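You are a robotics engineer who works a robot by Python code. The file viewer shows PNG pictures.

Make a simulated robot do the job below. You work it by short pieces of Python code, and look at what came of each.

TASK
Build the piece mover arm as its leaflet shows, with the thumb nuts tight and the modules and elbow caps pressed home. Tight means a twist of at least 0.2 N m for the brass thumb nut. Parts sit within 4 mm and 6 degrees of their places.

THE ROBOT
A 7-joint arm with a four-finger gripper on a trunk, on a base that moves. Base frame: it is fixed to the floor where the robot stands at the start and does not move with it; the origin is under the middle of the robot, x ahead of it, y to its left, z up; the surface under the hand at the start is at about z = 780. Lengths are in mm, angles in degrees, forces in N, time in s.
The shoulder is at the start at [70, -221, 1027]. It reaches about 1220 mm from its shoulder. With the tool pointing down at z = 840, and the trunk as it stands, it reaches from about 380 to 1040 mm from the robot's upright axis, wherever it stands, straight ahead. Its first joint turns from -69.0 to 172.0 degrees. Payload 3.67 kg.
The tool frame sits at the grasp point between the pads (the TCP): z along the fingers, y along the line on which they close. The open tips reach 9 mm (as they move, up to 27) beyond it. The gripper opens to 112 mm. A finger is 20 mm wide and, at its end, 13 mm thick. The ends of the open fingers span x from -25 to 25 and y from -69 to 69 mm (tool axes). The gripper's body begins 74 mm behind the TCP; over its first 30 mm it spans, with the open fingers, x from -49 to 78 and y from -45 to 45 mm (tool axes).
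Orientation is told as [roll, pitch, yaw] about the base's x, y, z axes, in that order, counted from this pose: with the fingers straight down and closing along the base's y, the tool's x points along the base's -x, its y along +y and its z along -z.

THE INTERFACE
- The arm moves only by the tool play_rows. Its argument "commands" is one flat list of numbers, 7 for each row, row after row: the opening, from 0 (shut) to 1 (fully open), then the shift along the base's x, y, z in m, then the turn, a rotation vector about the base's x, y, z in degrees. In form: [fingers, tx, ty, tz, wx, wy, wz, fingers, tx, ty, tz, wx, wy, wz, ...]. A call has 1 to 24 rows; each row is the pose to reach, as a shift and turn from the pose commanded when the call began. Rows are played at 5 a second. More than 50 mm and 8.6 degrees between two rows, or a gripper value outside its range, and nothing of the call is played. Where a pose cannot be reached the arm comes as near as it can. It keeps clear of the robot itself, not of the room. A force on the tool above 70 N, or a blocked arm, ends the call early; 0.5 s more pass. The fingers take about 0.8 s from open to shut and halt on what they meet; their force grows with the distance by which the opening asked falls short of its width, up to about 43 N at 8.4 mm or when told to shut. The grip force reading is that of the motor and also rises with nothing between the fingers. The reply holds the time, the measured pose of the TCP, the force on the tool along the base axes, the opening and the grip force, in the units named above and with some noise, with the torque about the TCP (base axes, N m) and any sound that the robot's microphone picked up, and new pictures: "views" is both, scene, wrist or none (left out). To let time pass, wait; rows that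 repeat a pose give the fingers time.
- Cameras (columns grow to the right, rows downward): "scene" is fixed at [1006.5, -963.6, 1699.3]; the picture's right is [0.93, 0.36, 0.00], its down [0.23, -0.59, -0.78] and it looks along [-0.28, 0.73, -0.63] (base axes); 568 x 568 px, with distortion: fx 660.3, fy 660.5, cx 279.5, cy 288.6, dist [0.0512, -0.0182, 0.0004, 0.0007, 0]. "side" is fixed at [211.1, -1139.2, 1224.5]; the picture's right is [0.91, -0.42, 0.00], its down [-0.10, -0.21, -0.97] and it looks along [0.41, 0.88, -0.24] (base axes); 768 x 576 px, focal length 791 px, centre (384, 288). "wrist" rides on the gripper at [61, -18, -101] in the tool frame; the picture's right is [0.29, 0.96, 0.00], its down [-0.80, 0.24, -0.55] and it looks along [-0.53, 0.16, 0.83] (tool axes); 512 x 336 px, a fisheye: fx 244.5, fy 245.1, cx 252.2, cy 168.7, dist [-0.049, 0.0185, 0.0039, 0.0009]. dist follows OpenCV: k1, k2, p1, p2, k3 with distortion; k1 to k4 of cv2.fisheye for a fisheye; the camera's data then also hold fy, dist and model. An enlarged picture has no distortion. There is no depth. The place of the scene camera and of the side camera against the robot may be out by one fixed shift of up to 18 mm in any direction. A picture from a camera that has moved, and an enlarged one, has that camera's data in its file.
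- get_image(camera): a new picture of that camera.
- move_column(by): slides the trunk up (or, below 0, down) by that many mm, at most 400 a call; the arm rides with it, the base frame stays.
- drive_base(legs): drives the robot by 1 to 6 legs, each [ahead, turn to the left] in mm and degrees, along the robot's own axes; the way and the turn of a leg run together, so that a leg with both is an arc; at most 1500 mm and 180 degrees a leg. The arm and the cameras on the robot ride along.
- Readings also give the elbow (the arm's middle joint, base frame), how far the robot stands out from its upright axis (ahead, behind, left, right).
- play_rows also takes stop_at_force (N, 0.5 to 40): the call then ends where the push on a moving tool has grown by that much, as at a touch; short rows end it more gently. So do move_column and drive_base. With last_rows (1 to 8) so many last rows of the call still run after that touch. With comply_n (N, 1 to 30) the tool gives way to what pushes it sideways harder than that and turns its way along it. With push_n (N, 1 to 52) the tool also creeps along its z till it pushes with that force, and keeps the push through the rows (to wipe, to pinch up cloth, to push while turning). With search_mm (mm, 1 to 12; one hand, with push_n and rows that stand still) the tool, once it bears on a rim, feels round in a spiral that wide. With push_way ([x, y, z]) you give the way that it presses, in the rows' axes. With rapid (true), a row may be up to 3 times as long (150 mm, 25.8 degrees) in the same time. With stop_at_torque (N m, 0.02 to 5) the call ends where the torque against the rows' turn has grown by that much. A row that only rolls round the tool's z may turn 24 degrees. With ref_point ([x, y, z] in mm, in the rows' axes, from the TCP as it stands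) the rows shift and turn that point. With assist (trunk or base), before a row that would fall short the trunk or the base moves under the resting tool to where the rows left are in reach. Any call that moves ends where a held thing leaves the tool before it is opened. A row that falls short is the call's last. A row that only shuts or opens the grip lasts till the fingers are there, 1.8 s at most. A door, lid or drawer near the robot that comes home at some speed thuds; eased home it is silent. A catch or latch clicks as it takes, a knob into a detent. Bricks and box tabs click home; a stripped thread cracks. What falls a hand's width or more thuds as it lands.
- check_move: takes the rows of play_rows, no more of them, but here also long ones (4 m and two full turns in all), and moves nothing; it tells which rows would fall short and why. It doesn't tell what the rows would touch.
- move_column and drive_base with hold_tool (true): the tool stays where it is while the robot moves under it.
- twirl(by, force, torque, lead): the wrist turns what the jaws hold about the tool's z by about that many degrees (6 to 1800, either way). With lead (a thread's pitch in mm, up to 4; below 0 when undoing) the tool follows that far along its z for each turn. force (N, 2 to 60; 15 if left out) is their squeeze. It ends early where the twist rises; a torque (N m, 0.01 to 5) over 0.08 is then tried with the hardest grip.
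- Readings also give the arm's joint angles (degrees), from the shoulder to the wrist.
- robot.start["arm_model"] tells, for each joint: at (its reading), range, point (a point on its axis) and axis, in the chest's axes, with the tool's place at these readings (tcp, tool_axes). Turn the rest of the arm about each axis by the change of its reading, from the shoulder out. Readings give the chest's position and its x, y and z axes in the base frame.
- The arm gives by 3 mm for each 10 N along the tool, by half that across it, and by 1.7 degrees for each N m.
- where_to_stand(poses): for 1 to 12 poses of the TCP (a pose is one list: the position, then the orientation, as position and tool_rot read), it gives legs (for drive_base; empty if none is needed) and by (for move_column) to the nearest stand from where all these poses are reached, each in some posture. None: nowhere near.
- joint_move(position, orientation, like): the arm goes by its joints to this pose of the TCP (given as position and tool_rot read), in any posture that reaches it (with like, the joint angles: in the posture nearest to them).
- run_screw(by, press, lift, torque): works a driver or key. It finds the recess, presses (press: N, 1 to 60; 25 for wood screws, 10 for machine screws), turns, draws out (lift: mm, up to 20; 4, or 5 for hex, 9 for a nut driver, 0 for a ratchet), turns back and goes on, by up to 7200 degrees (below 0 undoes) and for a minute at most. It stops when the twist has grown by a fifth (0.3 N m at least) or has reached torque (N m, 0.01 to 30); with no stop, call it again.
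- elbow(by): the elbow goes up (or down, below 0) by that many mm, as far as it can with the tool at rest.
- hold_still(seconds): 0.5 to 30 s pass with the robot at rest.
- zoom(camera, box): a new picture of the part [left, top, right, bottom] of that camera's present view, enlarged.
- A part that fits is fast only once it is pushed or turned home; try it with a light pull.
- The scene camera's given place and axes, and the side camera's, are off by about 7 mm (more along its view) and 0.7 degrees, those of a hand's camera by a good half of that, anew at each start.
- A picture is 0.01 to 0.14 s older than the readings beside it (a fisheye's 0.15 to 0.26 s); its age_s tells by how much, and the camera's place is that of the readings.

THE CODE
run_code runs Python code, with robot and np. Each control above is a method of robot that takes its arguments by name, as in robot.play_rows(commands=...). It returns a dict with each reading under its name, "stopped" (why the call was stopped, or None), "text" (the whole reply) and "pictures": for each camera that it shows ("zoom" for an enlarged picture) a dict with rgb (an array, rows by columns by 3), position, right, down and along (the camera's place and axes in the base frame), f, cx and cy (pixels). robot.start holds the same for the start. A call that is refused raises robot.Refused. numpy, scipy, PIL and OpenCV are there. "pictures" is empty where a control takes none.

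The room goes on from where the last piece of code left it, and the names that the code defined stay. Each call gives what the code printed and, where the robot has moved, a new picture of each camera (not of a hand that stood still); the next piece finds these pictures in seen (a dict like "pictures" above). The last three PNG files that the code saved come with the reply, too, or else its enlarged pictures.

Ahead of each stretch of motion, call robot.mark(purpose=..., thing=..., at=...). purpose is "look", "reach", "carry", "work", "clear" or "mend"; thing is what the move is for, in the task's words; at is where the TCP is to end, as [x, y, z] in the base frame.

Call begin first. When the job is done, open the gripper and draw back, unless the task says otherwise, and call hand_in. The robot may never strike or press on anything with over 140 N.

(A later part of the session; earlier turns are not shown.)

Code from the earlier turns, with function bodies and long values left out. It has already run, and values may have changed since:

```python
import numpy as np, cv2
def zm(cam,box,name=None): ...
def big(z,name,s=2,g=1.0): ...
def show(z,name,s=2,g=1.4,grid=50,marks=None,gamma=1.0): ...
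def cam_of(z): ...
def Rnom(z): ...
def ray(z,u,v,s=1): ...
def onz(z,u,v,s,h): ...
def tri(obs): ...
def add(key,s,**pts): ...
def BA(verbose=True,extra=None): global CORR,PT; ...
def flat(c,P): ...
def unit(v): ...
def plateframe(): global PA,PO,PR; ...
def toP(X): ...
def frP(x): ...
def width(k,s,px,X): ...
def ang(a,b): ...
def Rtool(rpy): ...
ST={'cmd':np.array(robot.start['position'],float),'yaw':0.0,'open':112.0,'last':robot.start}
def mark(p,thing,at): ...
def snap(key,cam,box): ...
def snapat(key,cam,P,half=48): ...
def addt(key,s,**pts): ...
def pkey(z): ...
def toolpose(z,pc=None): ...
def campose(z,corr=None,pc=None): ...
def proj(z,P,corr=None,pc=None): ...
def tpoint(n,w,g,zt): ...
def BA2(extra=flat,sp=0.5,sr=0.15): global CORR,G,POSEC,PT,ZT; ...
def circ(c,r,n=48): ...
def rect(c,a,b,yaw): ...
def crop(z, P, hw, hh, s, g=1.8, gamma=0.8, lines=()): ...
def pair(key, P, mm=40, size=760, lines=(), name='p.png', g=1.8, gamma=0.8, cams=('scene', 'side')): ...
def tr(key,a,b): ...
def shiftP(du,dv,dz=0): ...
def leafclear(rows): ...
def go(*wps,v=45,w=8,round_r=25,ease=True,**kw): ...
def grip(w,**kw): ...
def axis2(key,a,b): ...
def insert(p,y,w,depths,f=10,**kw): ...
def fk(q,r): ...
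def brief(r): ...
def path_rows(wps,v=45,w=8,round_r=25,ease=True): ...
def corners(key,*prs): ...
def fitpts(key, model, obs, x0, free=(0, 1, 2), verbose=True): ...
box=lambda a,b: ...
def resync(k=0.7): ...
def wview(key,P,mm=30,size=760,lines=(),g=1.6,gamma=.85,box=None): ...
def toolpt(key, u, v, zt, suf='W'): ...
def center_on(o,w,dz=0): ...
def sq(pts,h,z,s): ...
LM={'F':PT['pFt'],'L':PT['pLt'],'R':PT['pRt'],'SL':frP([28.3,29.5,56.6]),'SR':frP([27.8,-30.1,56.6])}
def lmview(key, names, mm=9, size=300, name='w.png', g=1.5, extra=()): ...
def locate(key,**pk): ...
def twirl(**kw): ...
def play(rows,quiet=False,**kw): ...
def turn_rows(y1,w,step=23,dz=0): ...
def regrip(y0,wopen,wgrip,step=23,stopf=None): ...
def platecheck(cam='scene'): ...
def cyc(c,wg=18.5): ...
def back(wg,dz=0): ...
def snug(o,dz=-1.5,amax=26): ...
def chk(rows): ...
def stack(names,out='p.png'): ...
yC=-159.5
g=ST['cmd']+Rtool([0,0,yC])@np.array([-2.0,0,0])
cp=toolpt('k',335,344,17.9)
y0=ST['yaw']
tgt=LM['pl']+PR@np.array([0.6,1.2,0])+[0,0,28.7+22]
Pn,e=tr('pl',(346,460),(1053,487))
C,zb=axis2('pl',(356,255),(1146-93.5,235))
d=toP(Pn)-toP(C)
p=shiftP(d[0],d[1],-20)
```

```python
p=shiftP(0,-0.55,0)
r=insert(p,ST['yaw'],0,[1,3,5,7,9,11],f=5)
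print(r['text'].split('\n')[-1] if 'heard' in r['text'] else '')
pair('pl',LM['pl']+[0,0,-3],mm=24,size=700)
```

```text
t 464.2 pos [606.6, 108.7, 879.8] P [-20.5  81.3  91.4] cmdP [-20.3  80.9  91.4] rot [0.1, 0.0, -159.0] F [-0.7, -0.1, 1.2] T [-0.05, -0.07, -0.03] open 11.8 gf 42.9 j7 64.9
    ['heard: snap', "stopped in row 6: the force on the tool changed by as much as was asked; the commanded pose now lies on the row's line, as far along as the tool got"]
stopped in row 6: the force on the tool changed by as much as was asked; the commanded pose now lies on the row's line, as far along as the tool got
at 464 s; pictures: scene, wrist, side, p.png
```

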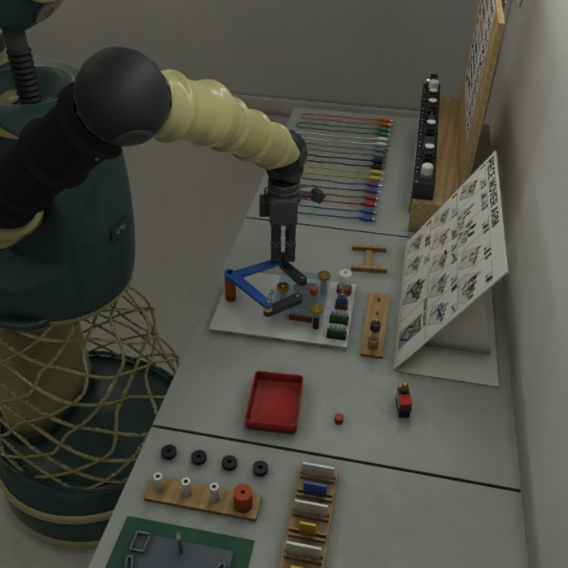

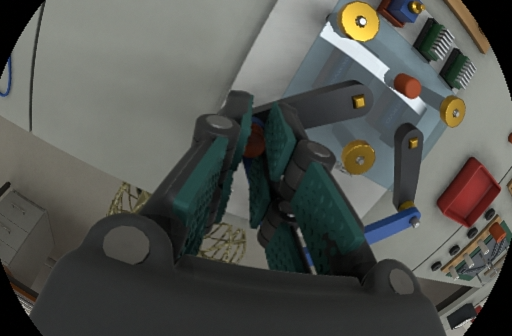

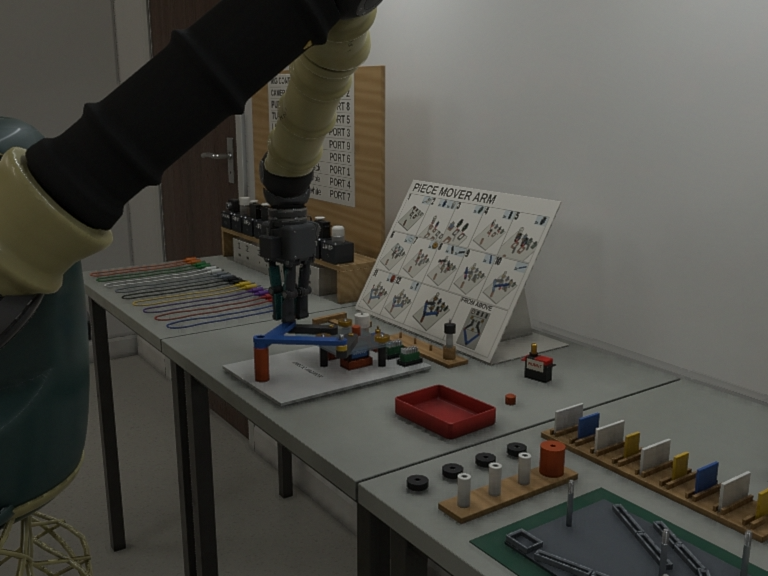

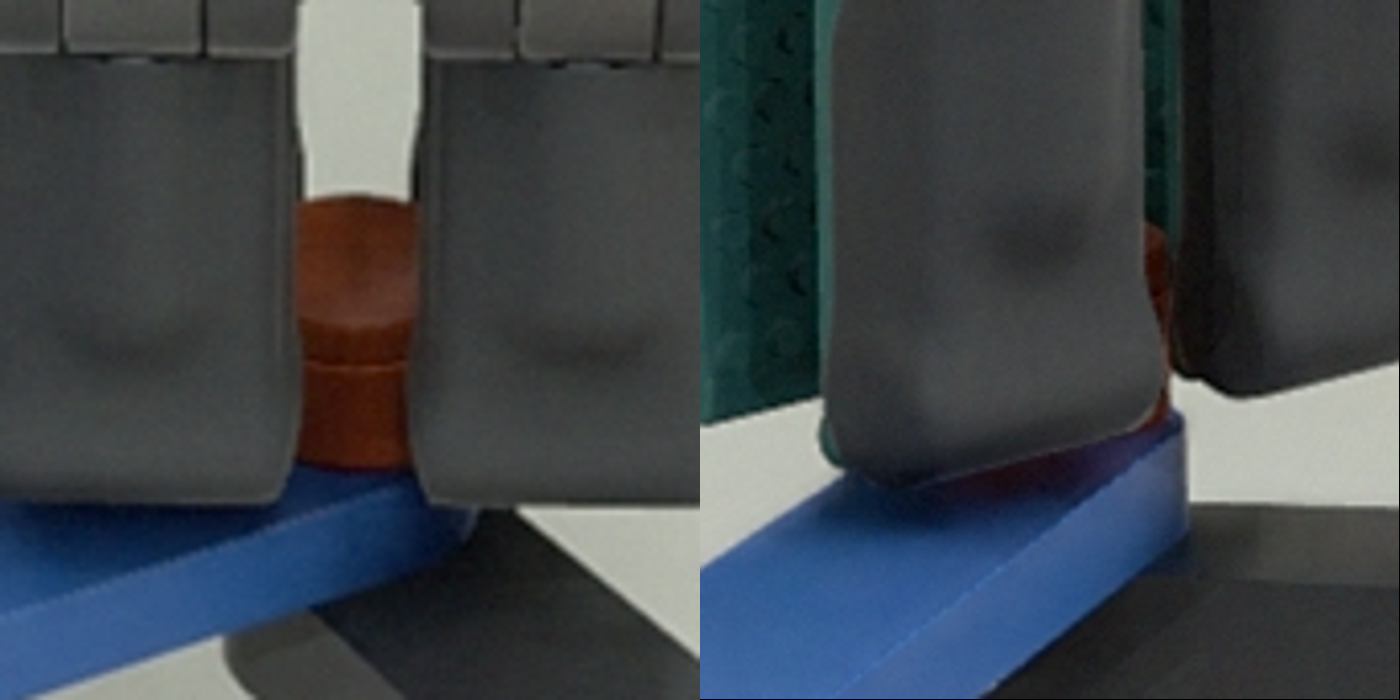

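```python
p=ST['cmd'].copy(); y0=ST['yaw']
mark('clear','first elbow cap',[p[0],p[1],915])
play([[*p,y0,26]])
gC=np.r_[PT['k2'][:2]+[-0.3,1.2],809.0]
mark('reach','second elbow cap',gC+[0,0,22])
wps=[[p[0],p[1],912,y0,26],[p[0]+12,p[1]-16,930,y0,28],[gC[0]-8,gC[1]+10,915,y0,30],[gC[0],gC[1],880,y0,30],[gC[0],gC[1],826,y0,28]]
r=go(*wps)
wview('k',PT['k2'],mm=28,size=700,box=[200,85,305,190]).save('w.png')
pair('k2',PT['k2']+[0,0,3],mm=30,size=600,name='a.png')
pair('pl',frP((-20.3,79.8,66)),mm=20,size=600,name='b.png')
pair('tb',frP((-117.6,0.4,64)),mm=20,size=600,name='c.png')
stack('abc')
```

```text
t 464.7 pos [606.8, 108.5, 879.5] P [-20.3  81.1  91.1] cmdP [-20.3  80.9  91.4] rot [0.1, 0.0, -159.0] F [0.0, -0.3, -0.7] T [0.01, 0.02, -0.01] open 26.0 gf 0.0 j7 64.8
    ['mean force: [-0.21, 0.16, 0.06]']
t 468.1 pos [837.7, -212.6, 823.6] P [ 142.7 -279.3   35.2] cmdP [ 143.4 -278.1   37.6] rot [0.1, -0.2, -158.8] F [1.0, -0.4, 0.2] T [0.01, 0.01, 0.01] open 28.7 gf 0.0 j7 27.4
at 468 s; pictures: scene, wrist, side, w.png, p.png
```

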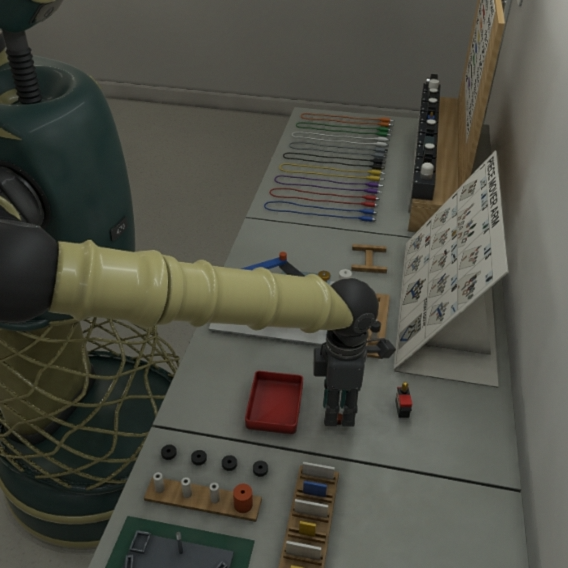

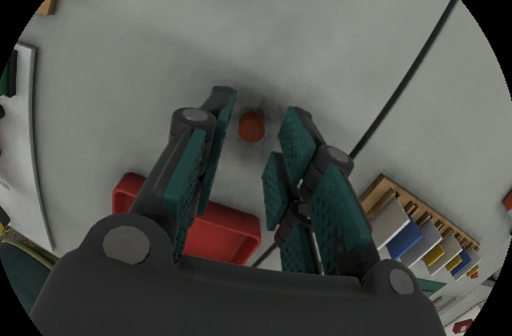

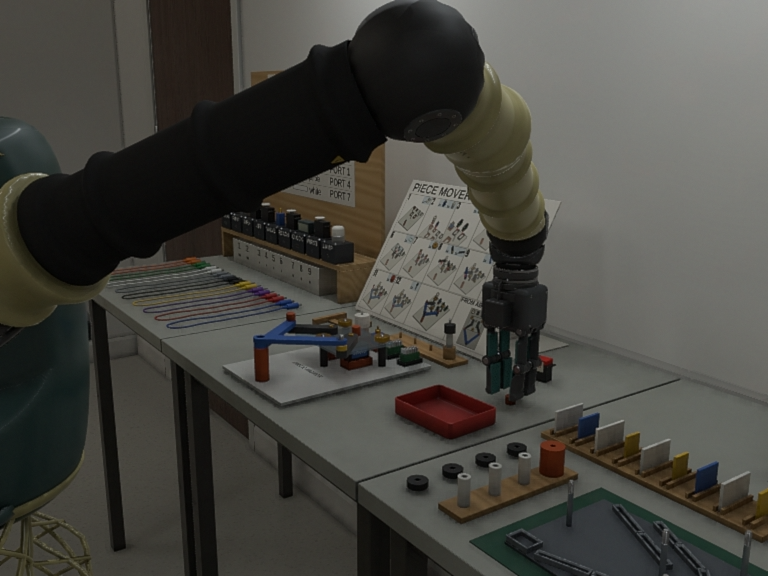

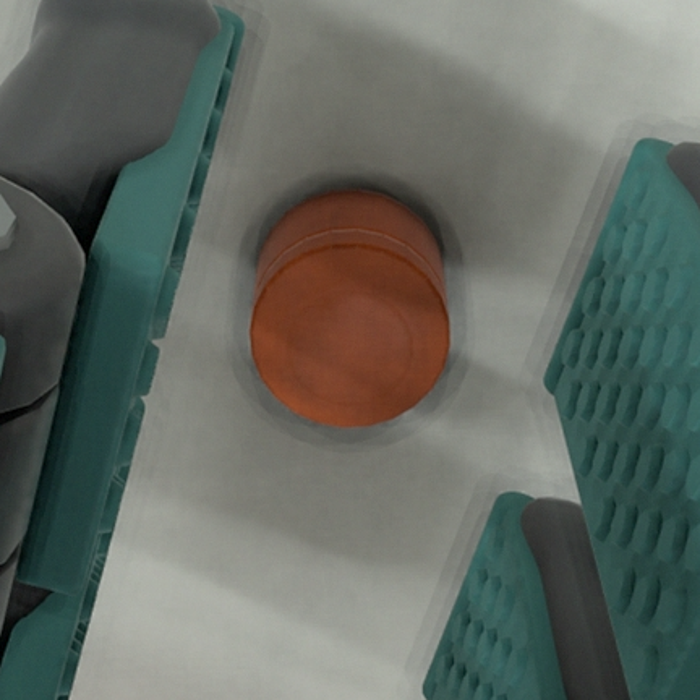

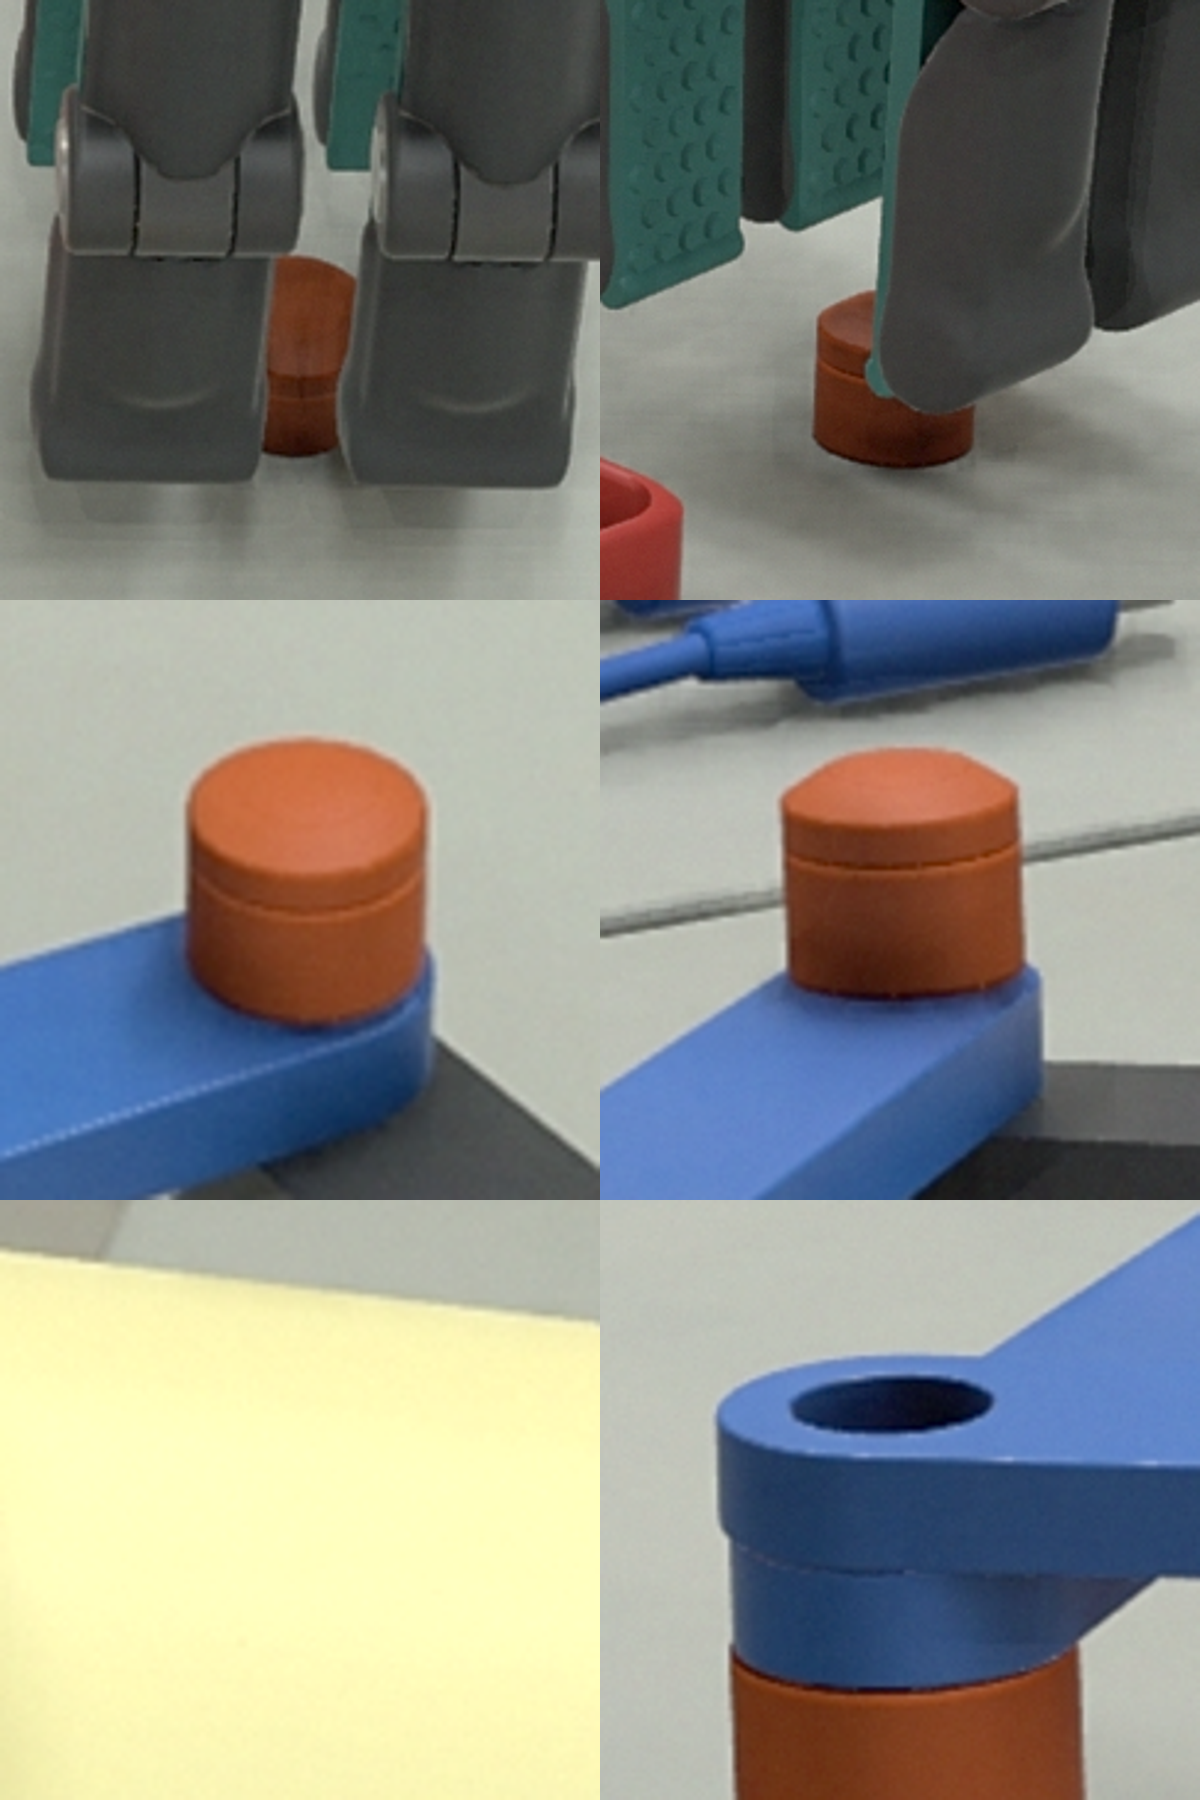

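```python
for zt in (32.7,33.7,34.7): print(toolpt('k',351,336,zt).round(2))
o=toolpt('k',351,336,33.7)
g=ST['cmd']+Rtool([0,0,y0])@np.array([(o[0]-0.5)*0.6,o[1]*0.6,0]); g[2]=809.3
r=go([*g,y0,23],v=15)
wview('k',PT['k2'],mm=25,size=700,box=[210,100,310,200]).save('w.png')
pair('k2',PT['k2']+[0,0,0],mm=30,size=700)
```

```text
[ 2.05 -0.15 32.7 ]
[ 1.61 -0.02 33.7 ]
[ 1.16  0.11 34.7 ]
t 469.2 pos [839.0, -211.5, 807.3] P [ 144.2 -278.4   18.9] cmdP [ 144.  -277.9   20.9] rot [0.0, -0.2, -158.8] F [0.8, 0.0, -0.9] T [-0.01, -0.03, 0.02] open 23.1 gf 0.0 j7 27.7
at 469 s; pictures: scene, wrist, side, w.png, p.png
```

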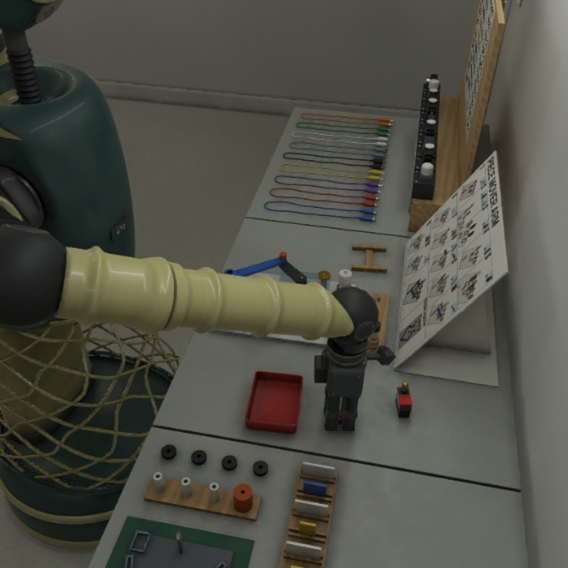

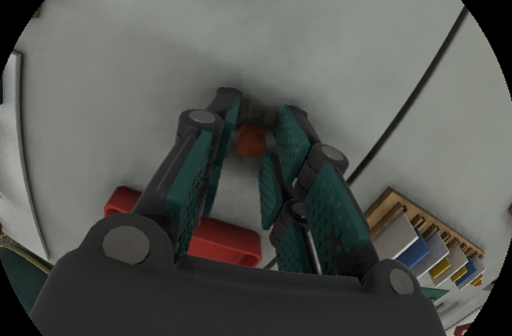

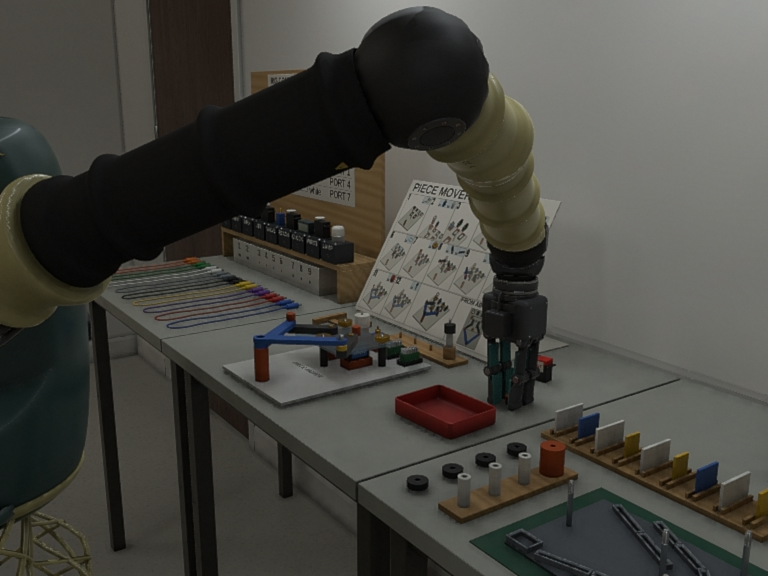

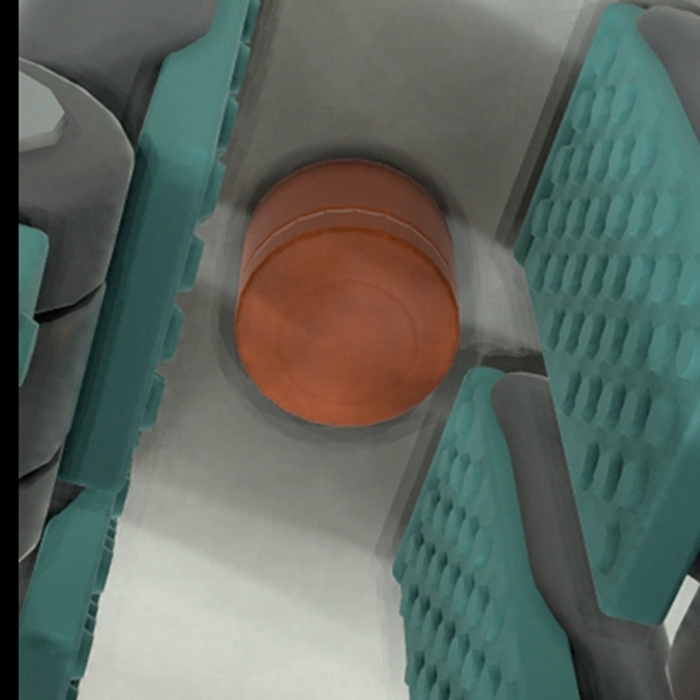

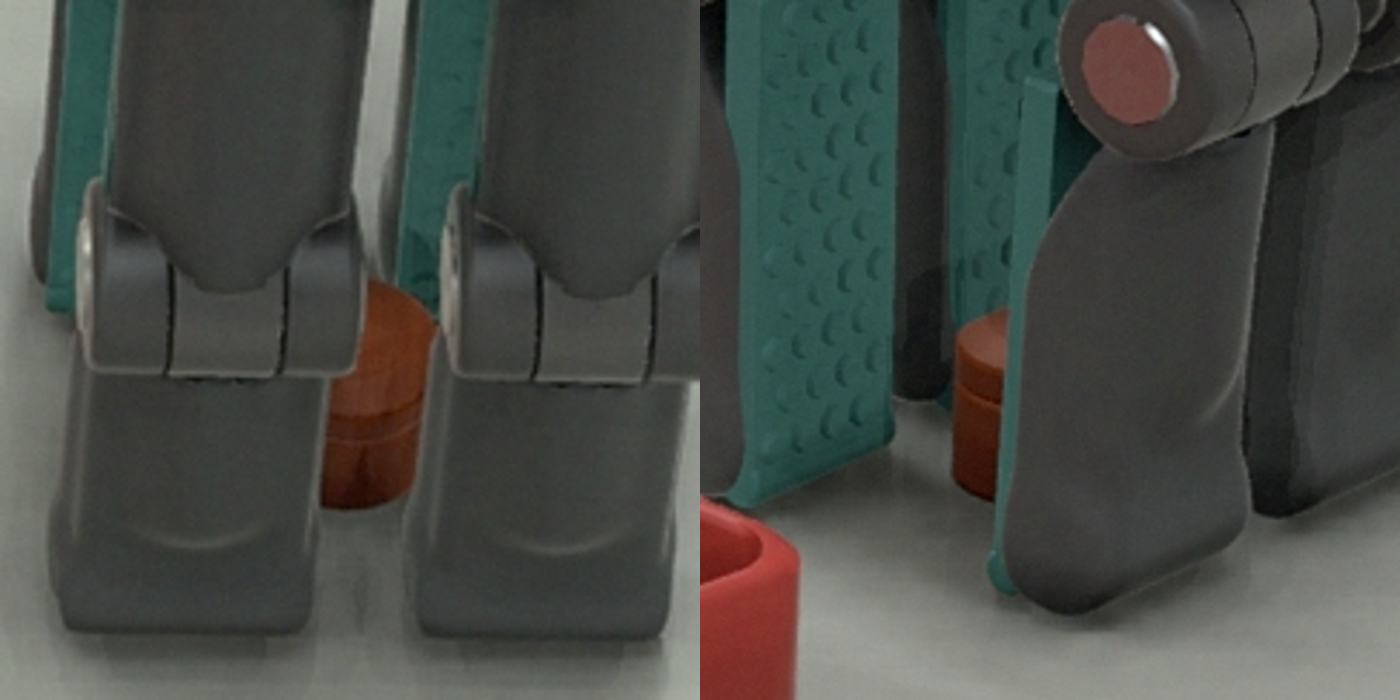

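```python
for zt in (16.4,17.2,17.9): print(toolpt('k',347,328,zt).round(2))
```

```text
[ 0.9   0.04 16.4 ]
[ 0.49  0.16 17.2 ]
[ 0.13  0.27 17.9 ]
at 469 s; pictures: none, as the robot has not moved
```

```python
r=grip(0)
wview('k',PT['k2'],mm=25,size=700,box=[210,100,310,200]).save('w.png')
if r['opening']<13.0:
    p=ST['cmd'].copy(); y0=ST['yaw']
    tgt=LM['pr']+PR@np.array([0.3,1.2,0])+[0,0,28.3+14]
    mark('carry','second elbow cap onto the right crank pin',tgt-[0,0,21])
    r=go([p[0],p[1],885,y0,0],[p[0]-20,p[1]+15,928,y0,0],[tgt[0]+6,tgt[1]-5,935,y0,0],[*tgt,y0,0])
    pair('pr',LM['pr']+[0,0,8],mm=28,size=700)
```

```text
t 469.8 pos [838.1, -212.0, 807.6] P [ 143.2 -278.7   19.2] cmdP [ 144.  -277.9   20.9] rot [0.0, -0.2, -158.8] F [0.6, 0.1, 0.5] T [-0.03, 0.01, 0.01] open 11.7 gf 42.4 j7 27.6
    ['mean force: [0.01, -0.25, -0.1]']
t 472.8 pos [638.1, -48.1, 906.4] P [-20.5 -78.6 118. ] cmdP [-21.2 -78.6 119.4] rot [0.0, -0.2, -158.8] F [0.0, 0.2, -0.2] T [-0.02, 0.02, 0.0] open 11.7 gf 42.5 j7 53.0
at 473 s; pictures: scene, wrist, side, w.png, p.png
```

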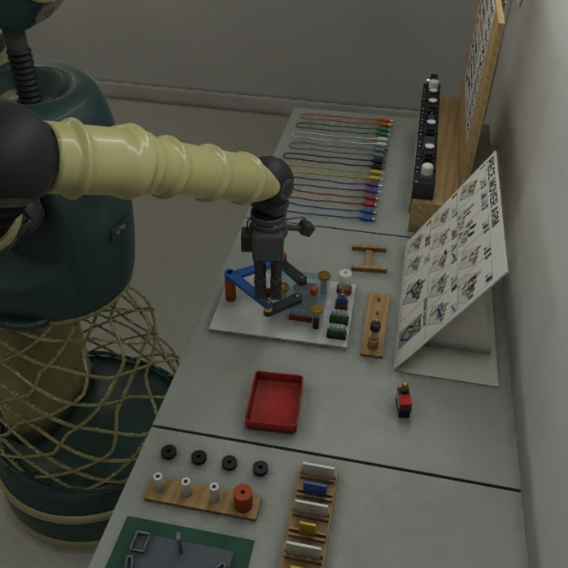

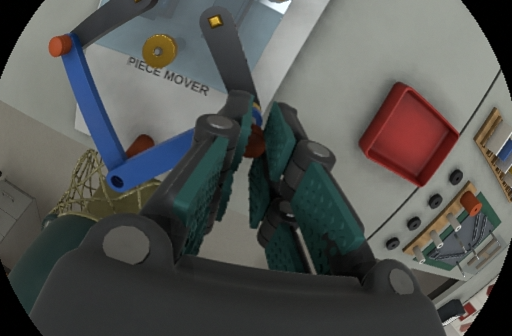

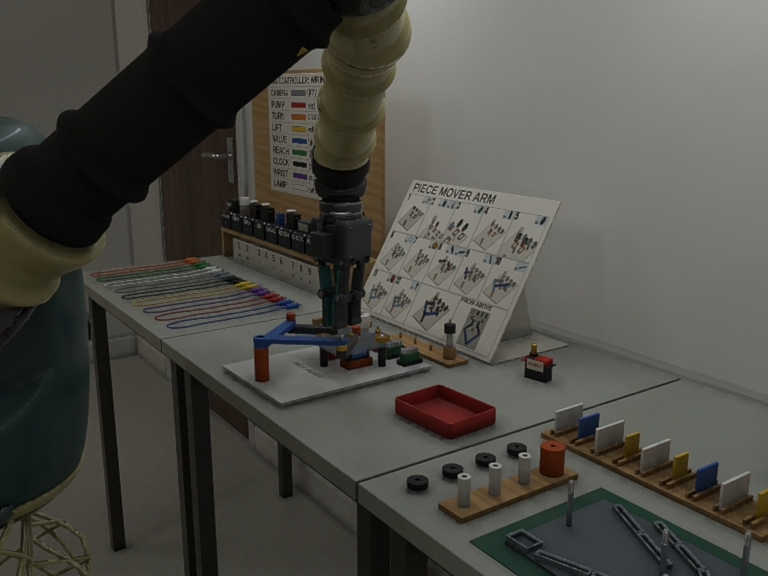

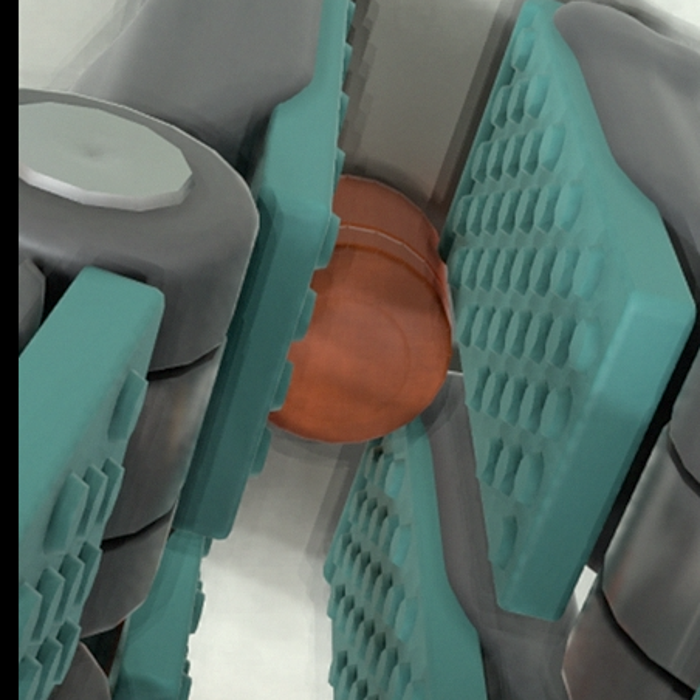

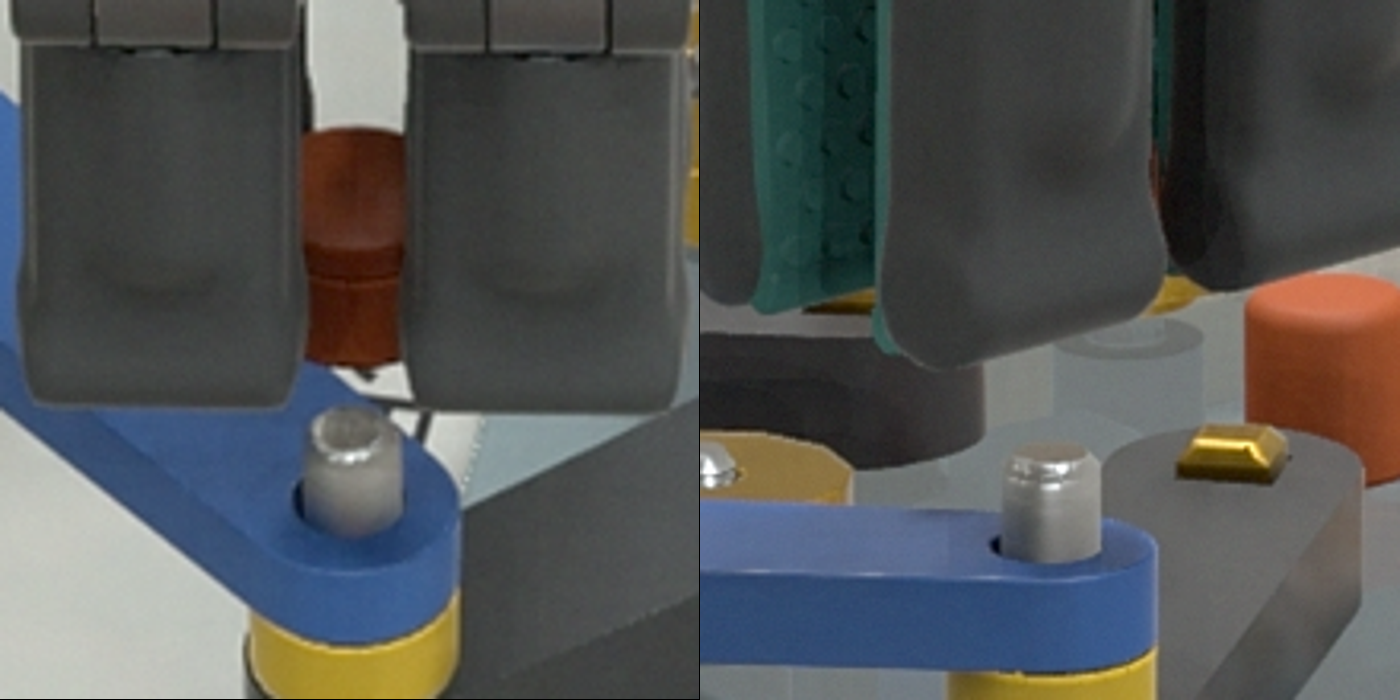

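```python
p=shiftP(-0.3,0.45,-10.8)
r=go([*p,ST['yaw'],0],v=15)
pair('pr',LM['pr']+[0,0,2],mm=28,size=700)
```

```text
t 473.7 pos [637.1, -47.4, 896.9] P [-21.4 -77.7 108.5] cmdP [-21.5 -78.1 108.6] rot [0.0, -0.2, -158.8] F [0.4, 0.1, 0.3] T [0.0, -0.03, 0.01] open 11.7 gf 43.0 j7 53.8
at 474 s; pictures: scene, wrist, side, p.png
```

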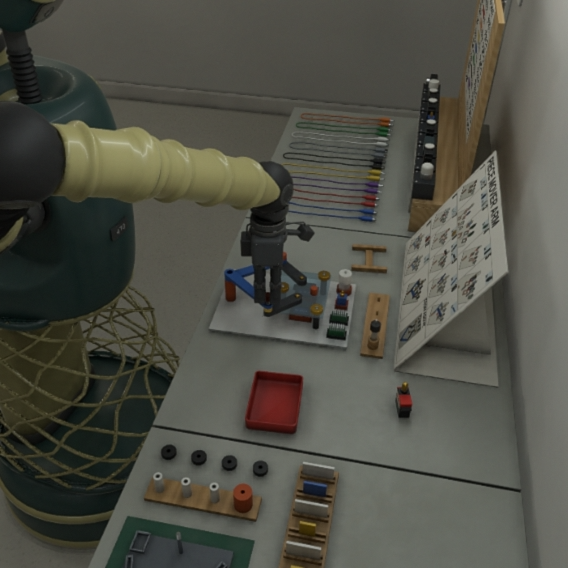

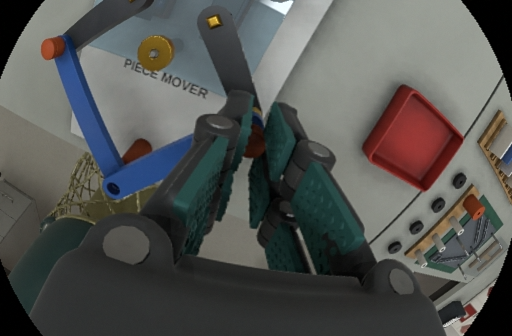

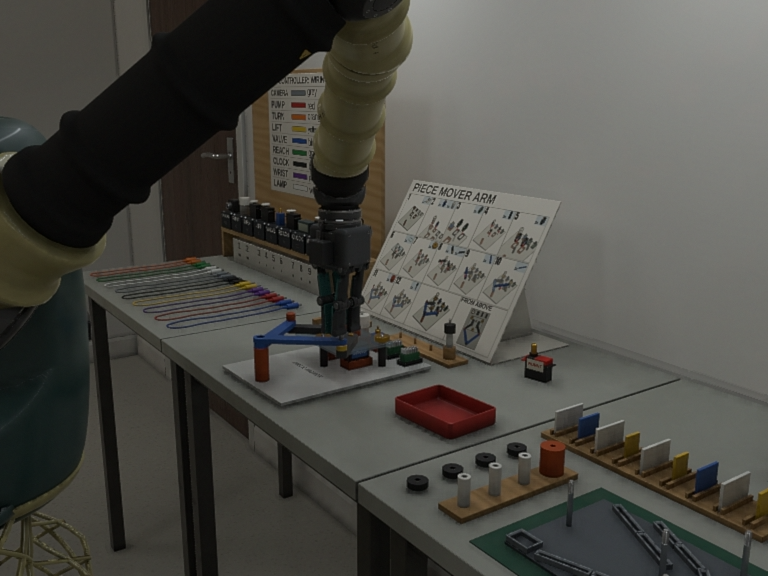

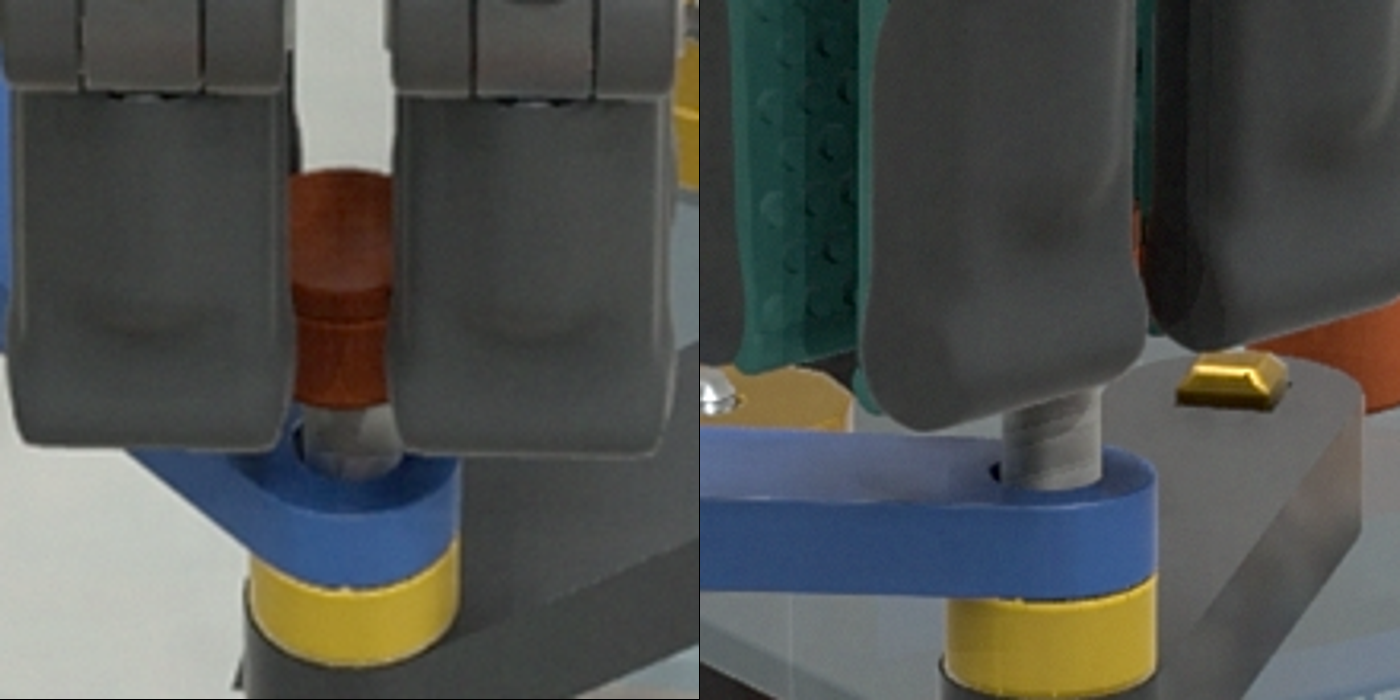

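```python
mark('work','second elbow cap',ST['cmd']-[0,0,9])
p=shiftP(0.5,-0.25,0)
r=insert(p,ST['yaw'],0,[1,3,5,7,9,11,12.5],f=7)
pair('pr',LM['pr']+[0,0,-3],mm=28,size=700)
```

```text
t 475.4 pos [637.3, -47.8, 886.3] P [-21.3 -78.2  97.9] cmdP [-21.  -78.4  96.1] rot [0.0, -0.2, -159.0] F [-0.1, -0.3, 4.8] T [0.05, 0.03, 0.06] open 11.7 gf 42.8 j7 54.2
    ['heard: snap']
at 475 s; pictures: scene, wrist, side, p.png
```

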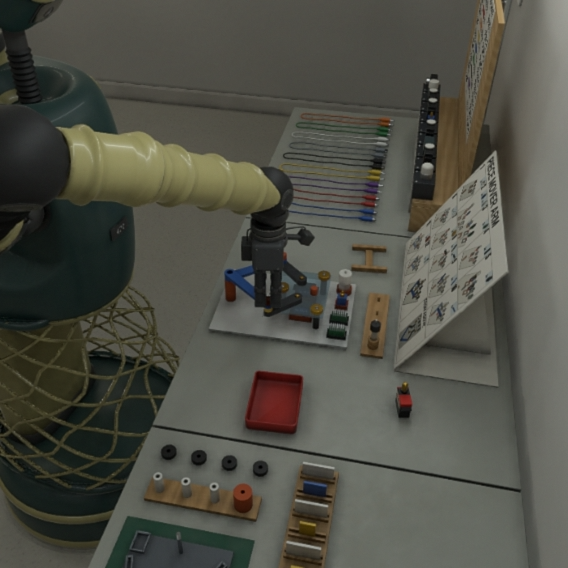

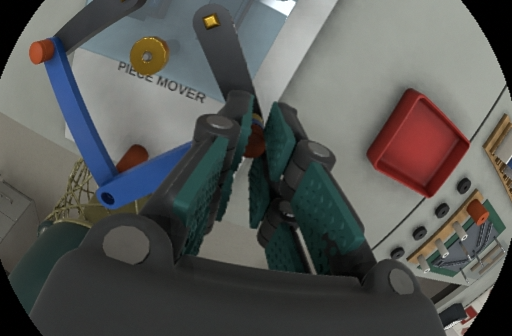

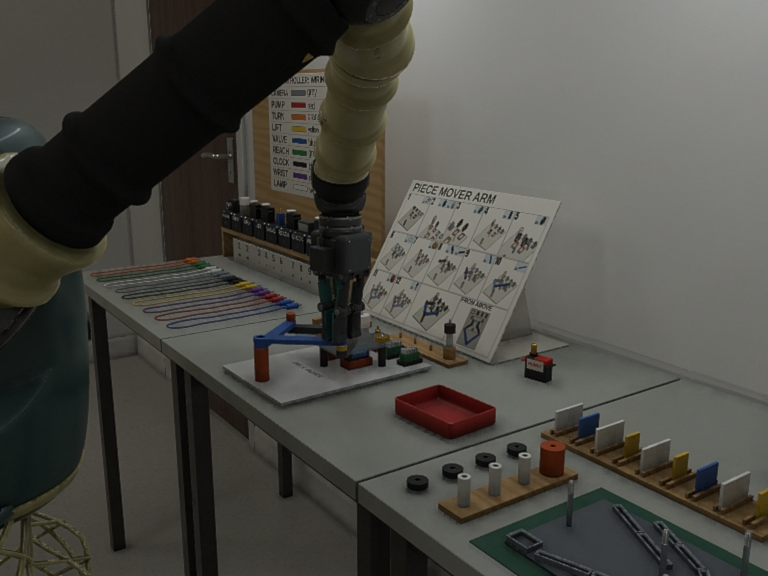

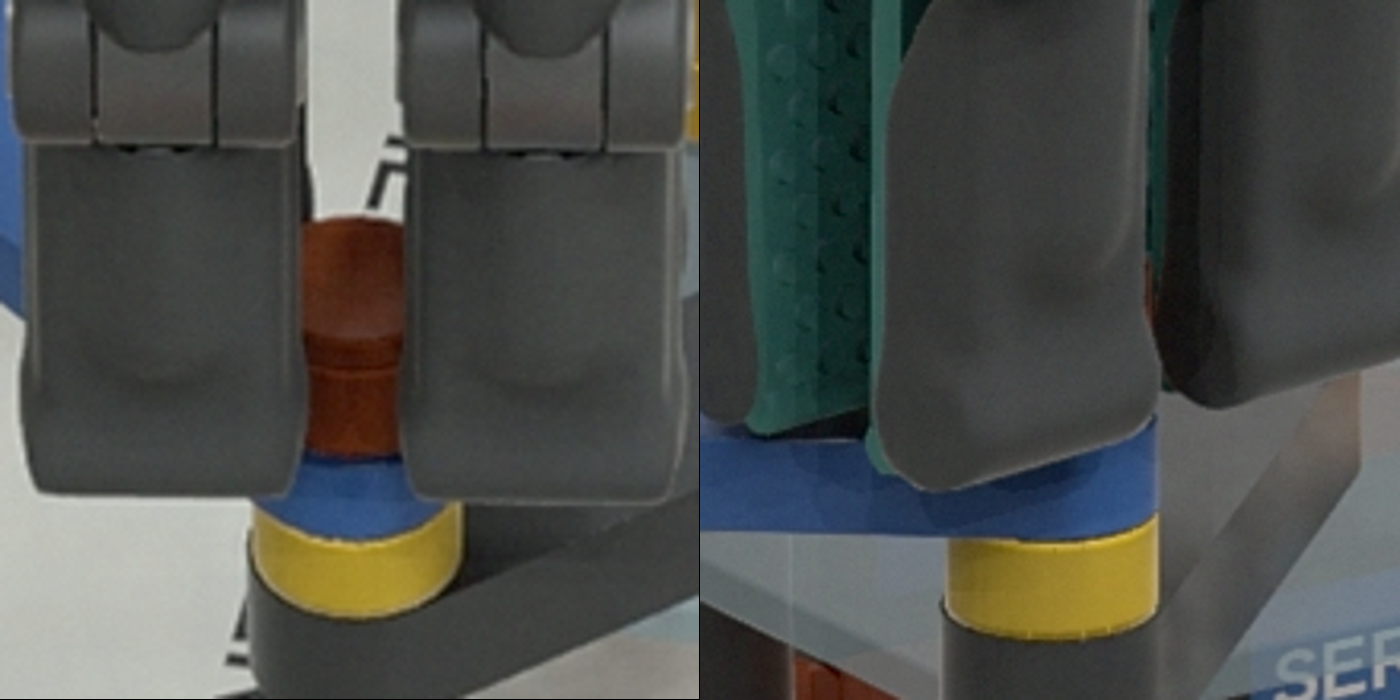

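```python
gP=np.r_[845.6-0.2,-15.2+1.3,859.0]
for y in (-159.5,-140,-114,-90):
    print(y,leafclear(np.array([[*gP,y,32],[gP[0],gP[1],950,y,32]])))
```

```text
-159.5 36.3
-140 30.9
-114 28.3
-90 32.4
at 475 s; pictures: none, as the robot has not moved
```

```python
p=ST['cmd']+[0,0,1.5]; y0=ST['yaw']
mark('clear','second elbow cap',[p[0],p[1],920])
play([[*p,y0,26]])
mark('reach','suction pen',gP+[0,0,20])
r=go([p[0],p[1],918,y0,26],[p[0]+18,p[1]+3,932,y0,28],[gP[0]-10,gP[1]-2,925,y0,33],[gP[0],gP[1],905,y0,33],[gP[0],gP[1],877,y0,32])
wview('k',PT['headtop'],mm=28,size=700,box=[200,85,305,190]).save('w.png')
pair('pn',PT['headtop']+[0,0,0],mm=32,size=600,name='a.png')
pair('pr',frP((-21.5,-79.8,72)),mm=20,size=600,name='b.png')
pair('tb',frP((-117.6,0.4,64)),mm=20,size=600,name='c.png')
stack('abc')
```

```text
t 476.2 pos [637.8, -47.5, 886.1] P [-20.7 -78.   97.7] cmdP [-21.  -78.4  97.6] rot [-0.2, -0.2, -159.3] F [-1.7, -0.3, 0.3] T [0.01, -0.03, 0.01] open 25.7 gf 0.2 j7 54.6
t 478.8 pos [843.6, -13.1, 874.6] P [187.8 -84.8  86.2] cmdP [189.4 -86.   88.6] rot [0.3, 0.1, -159.0] F [0.0, -0.2, 0.8] T [0.01, 0.01, 0.02] open 31.8 gf 0.1 j7 37.3
at 479 s; pictures: scene, wrist, side, w.png, p.png
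```

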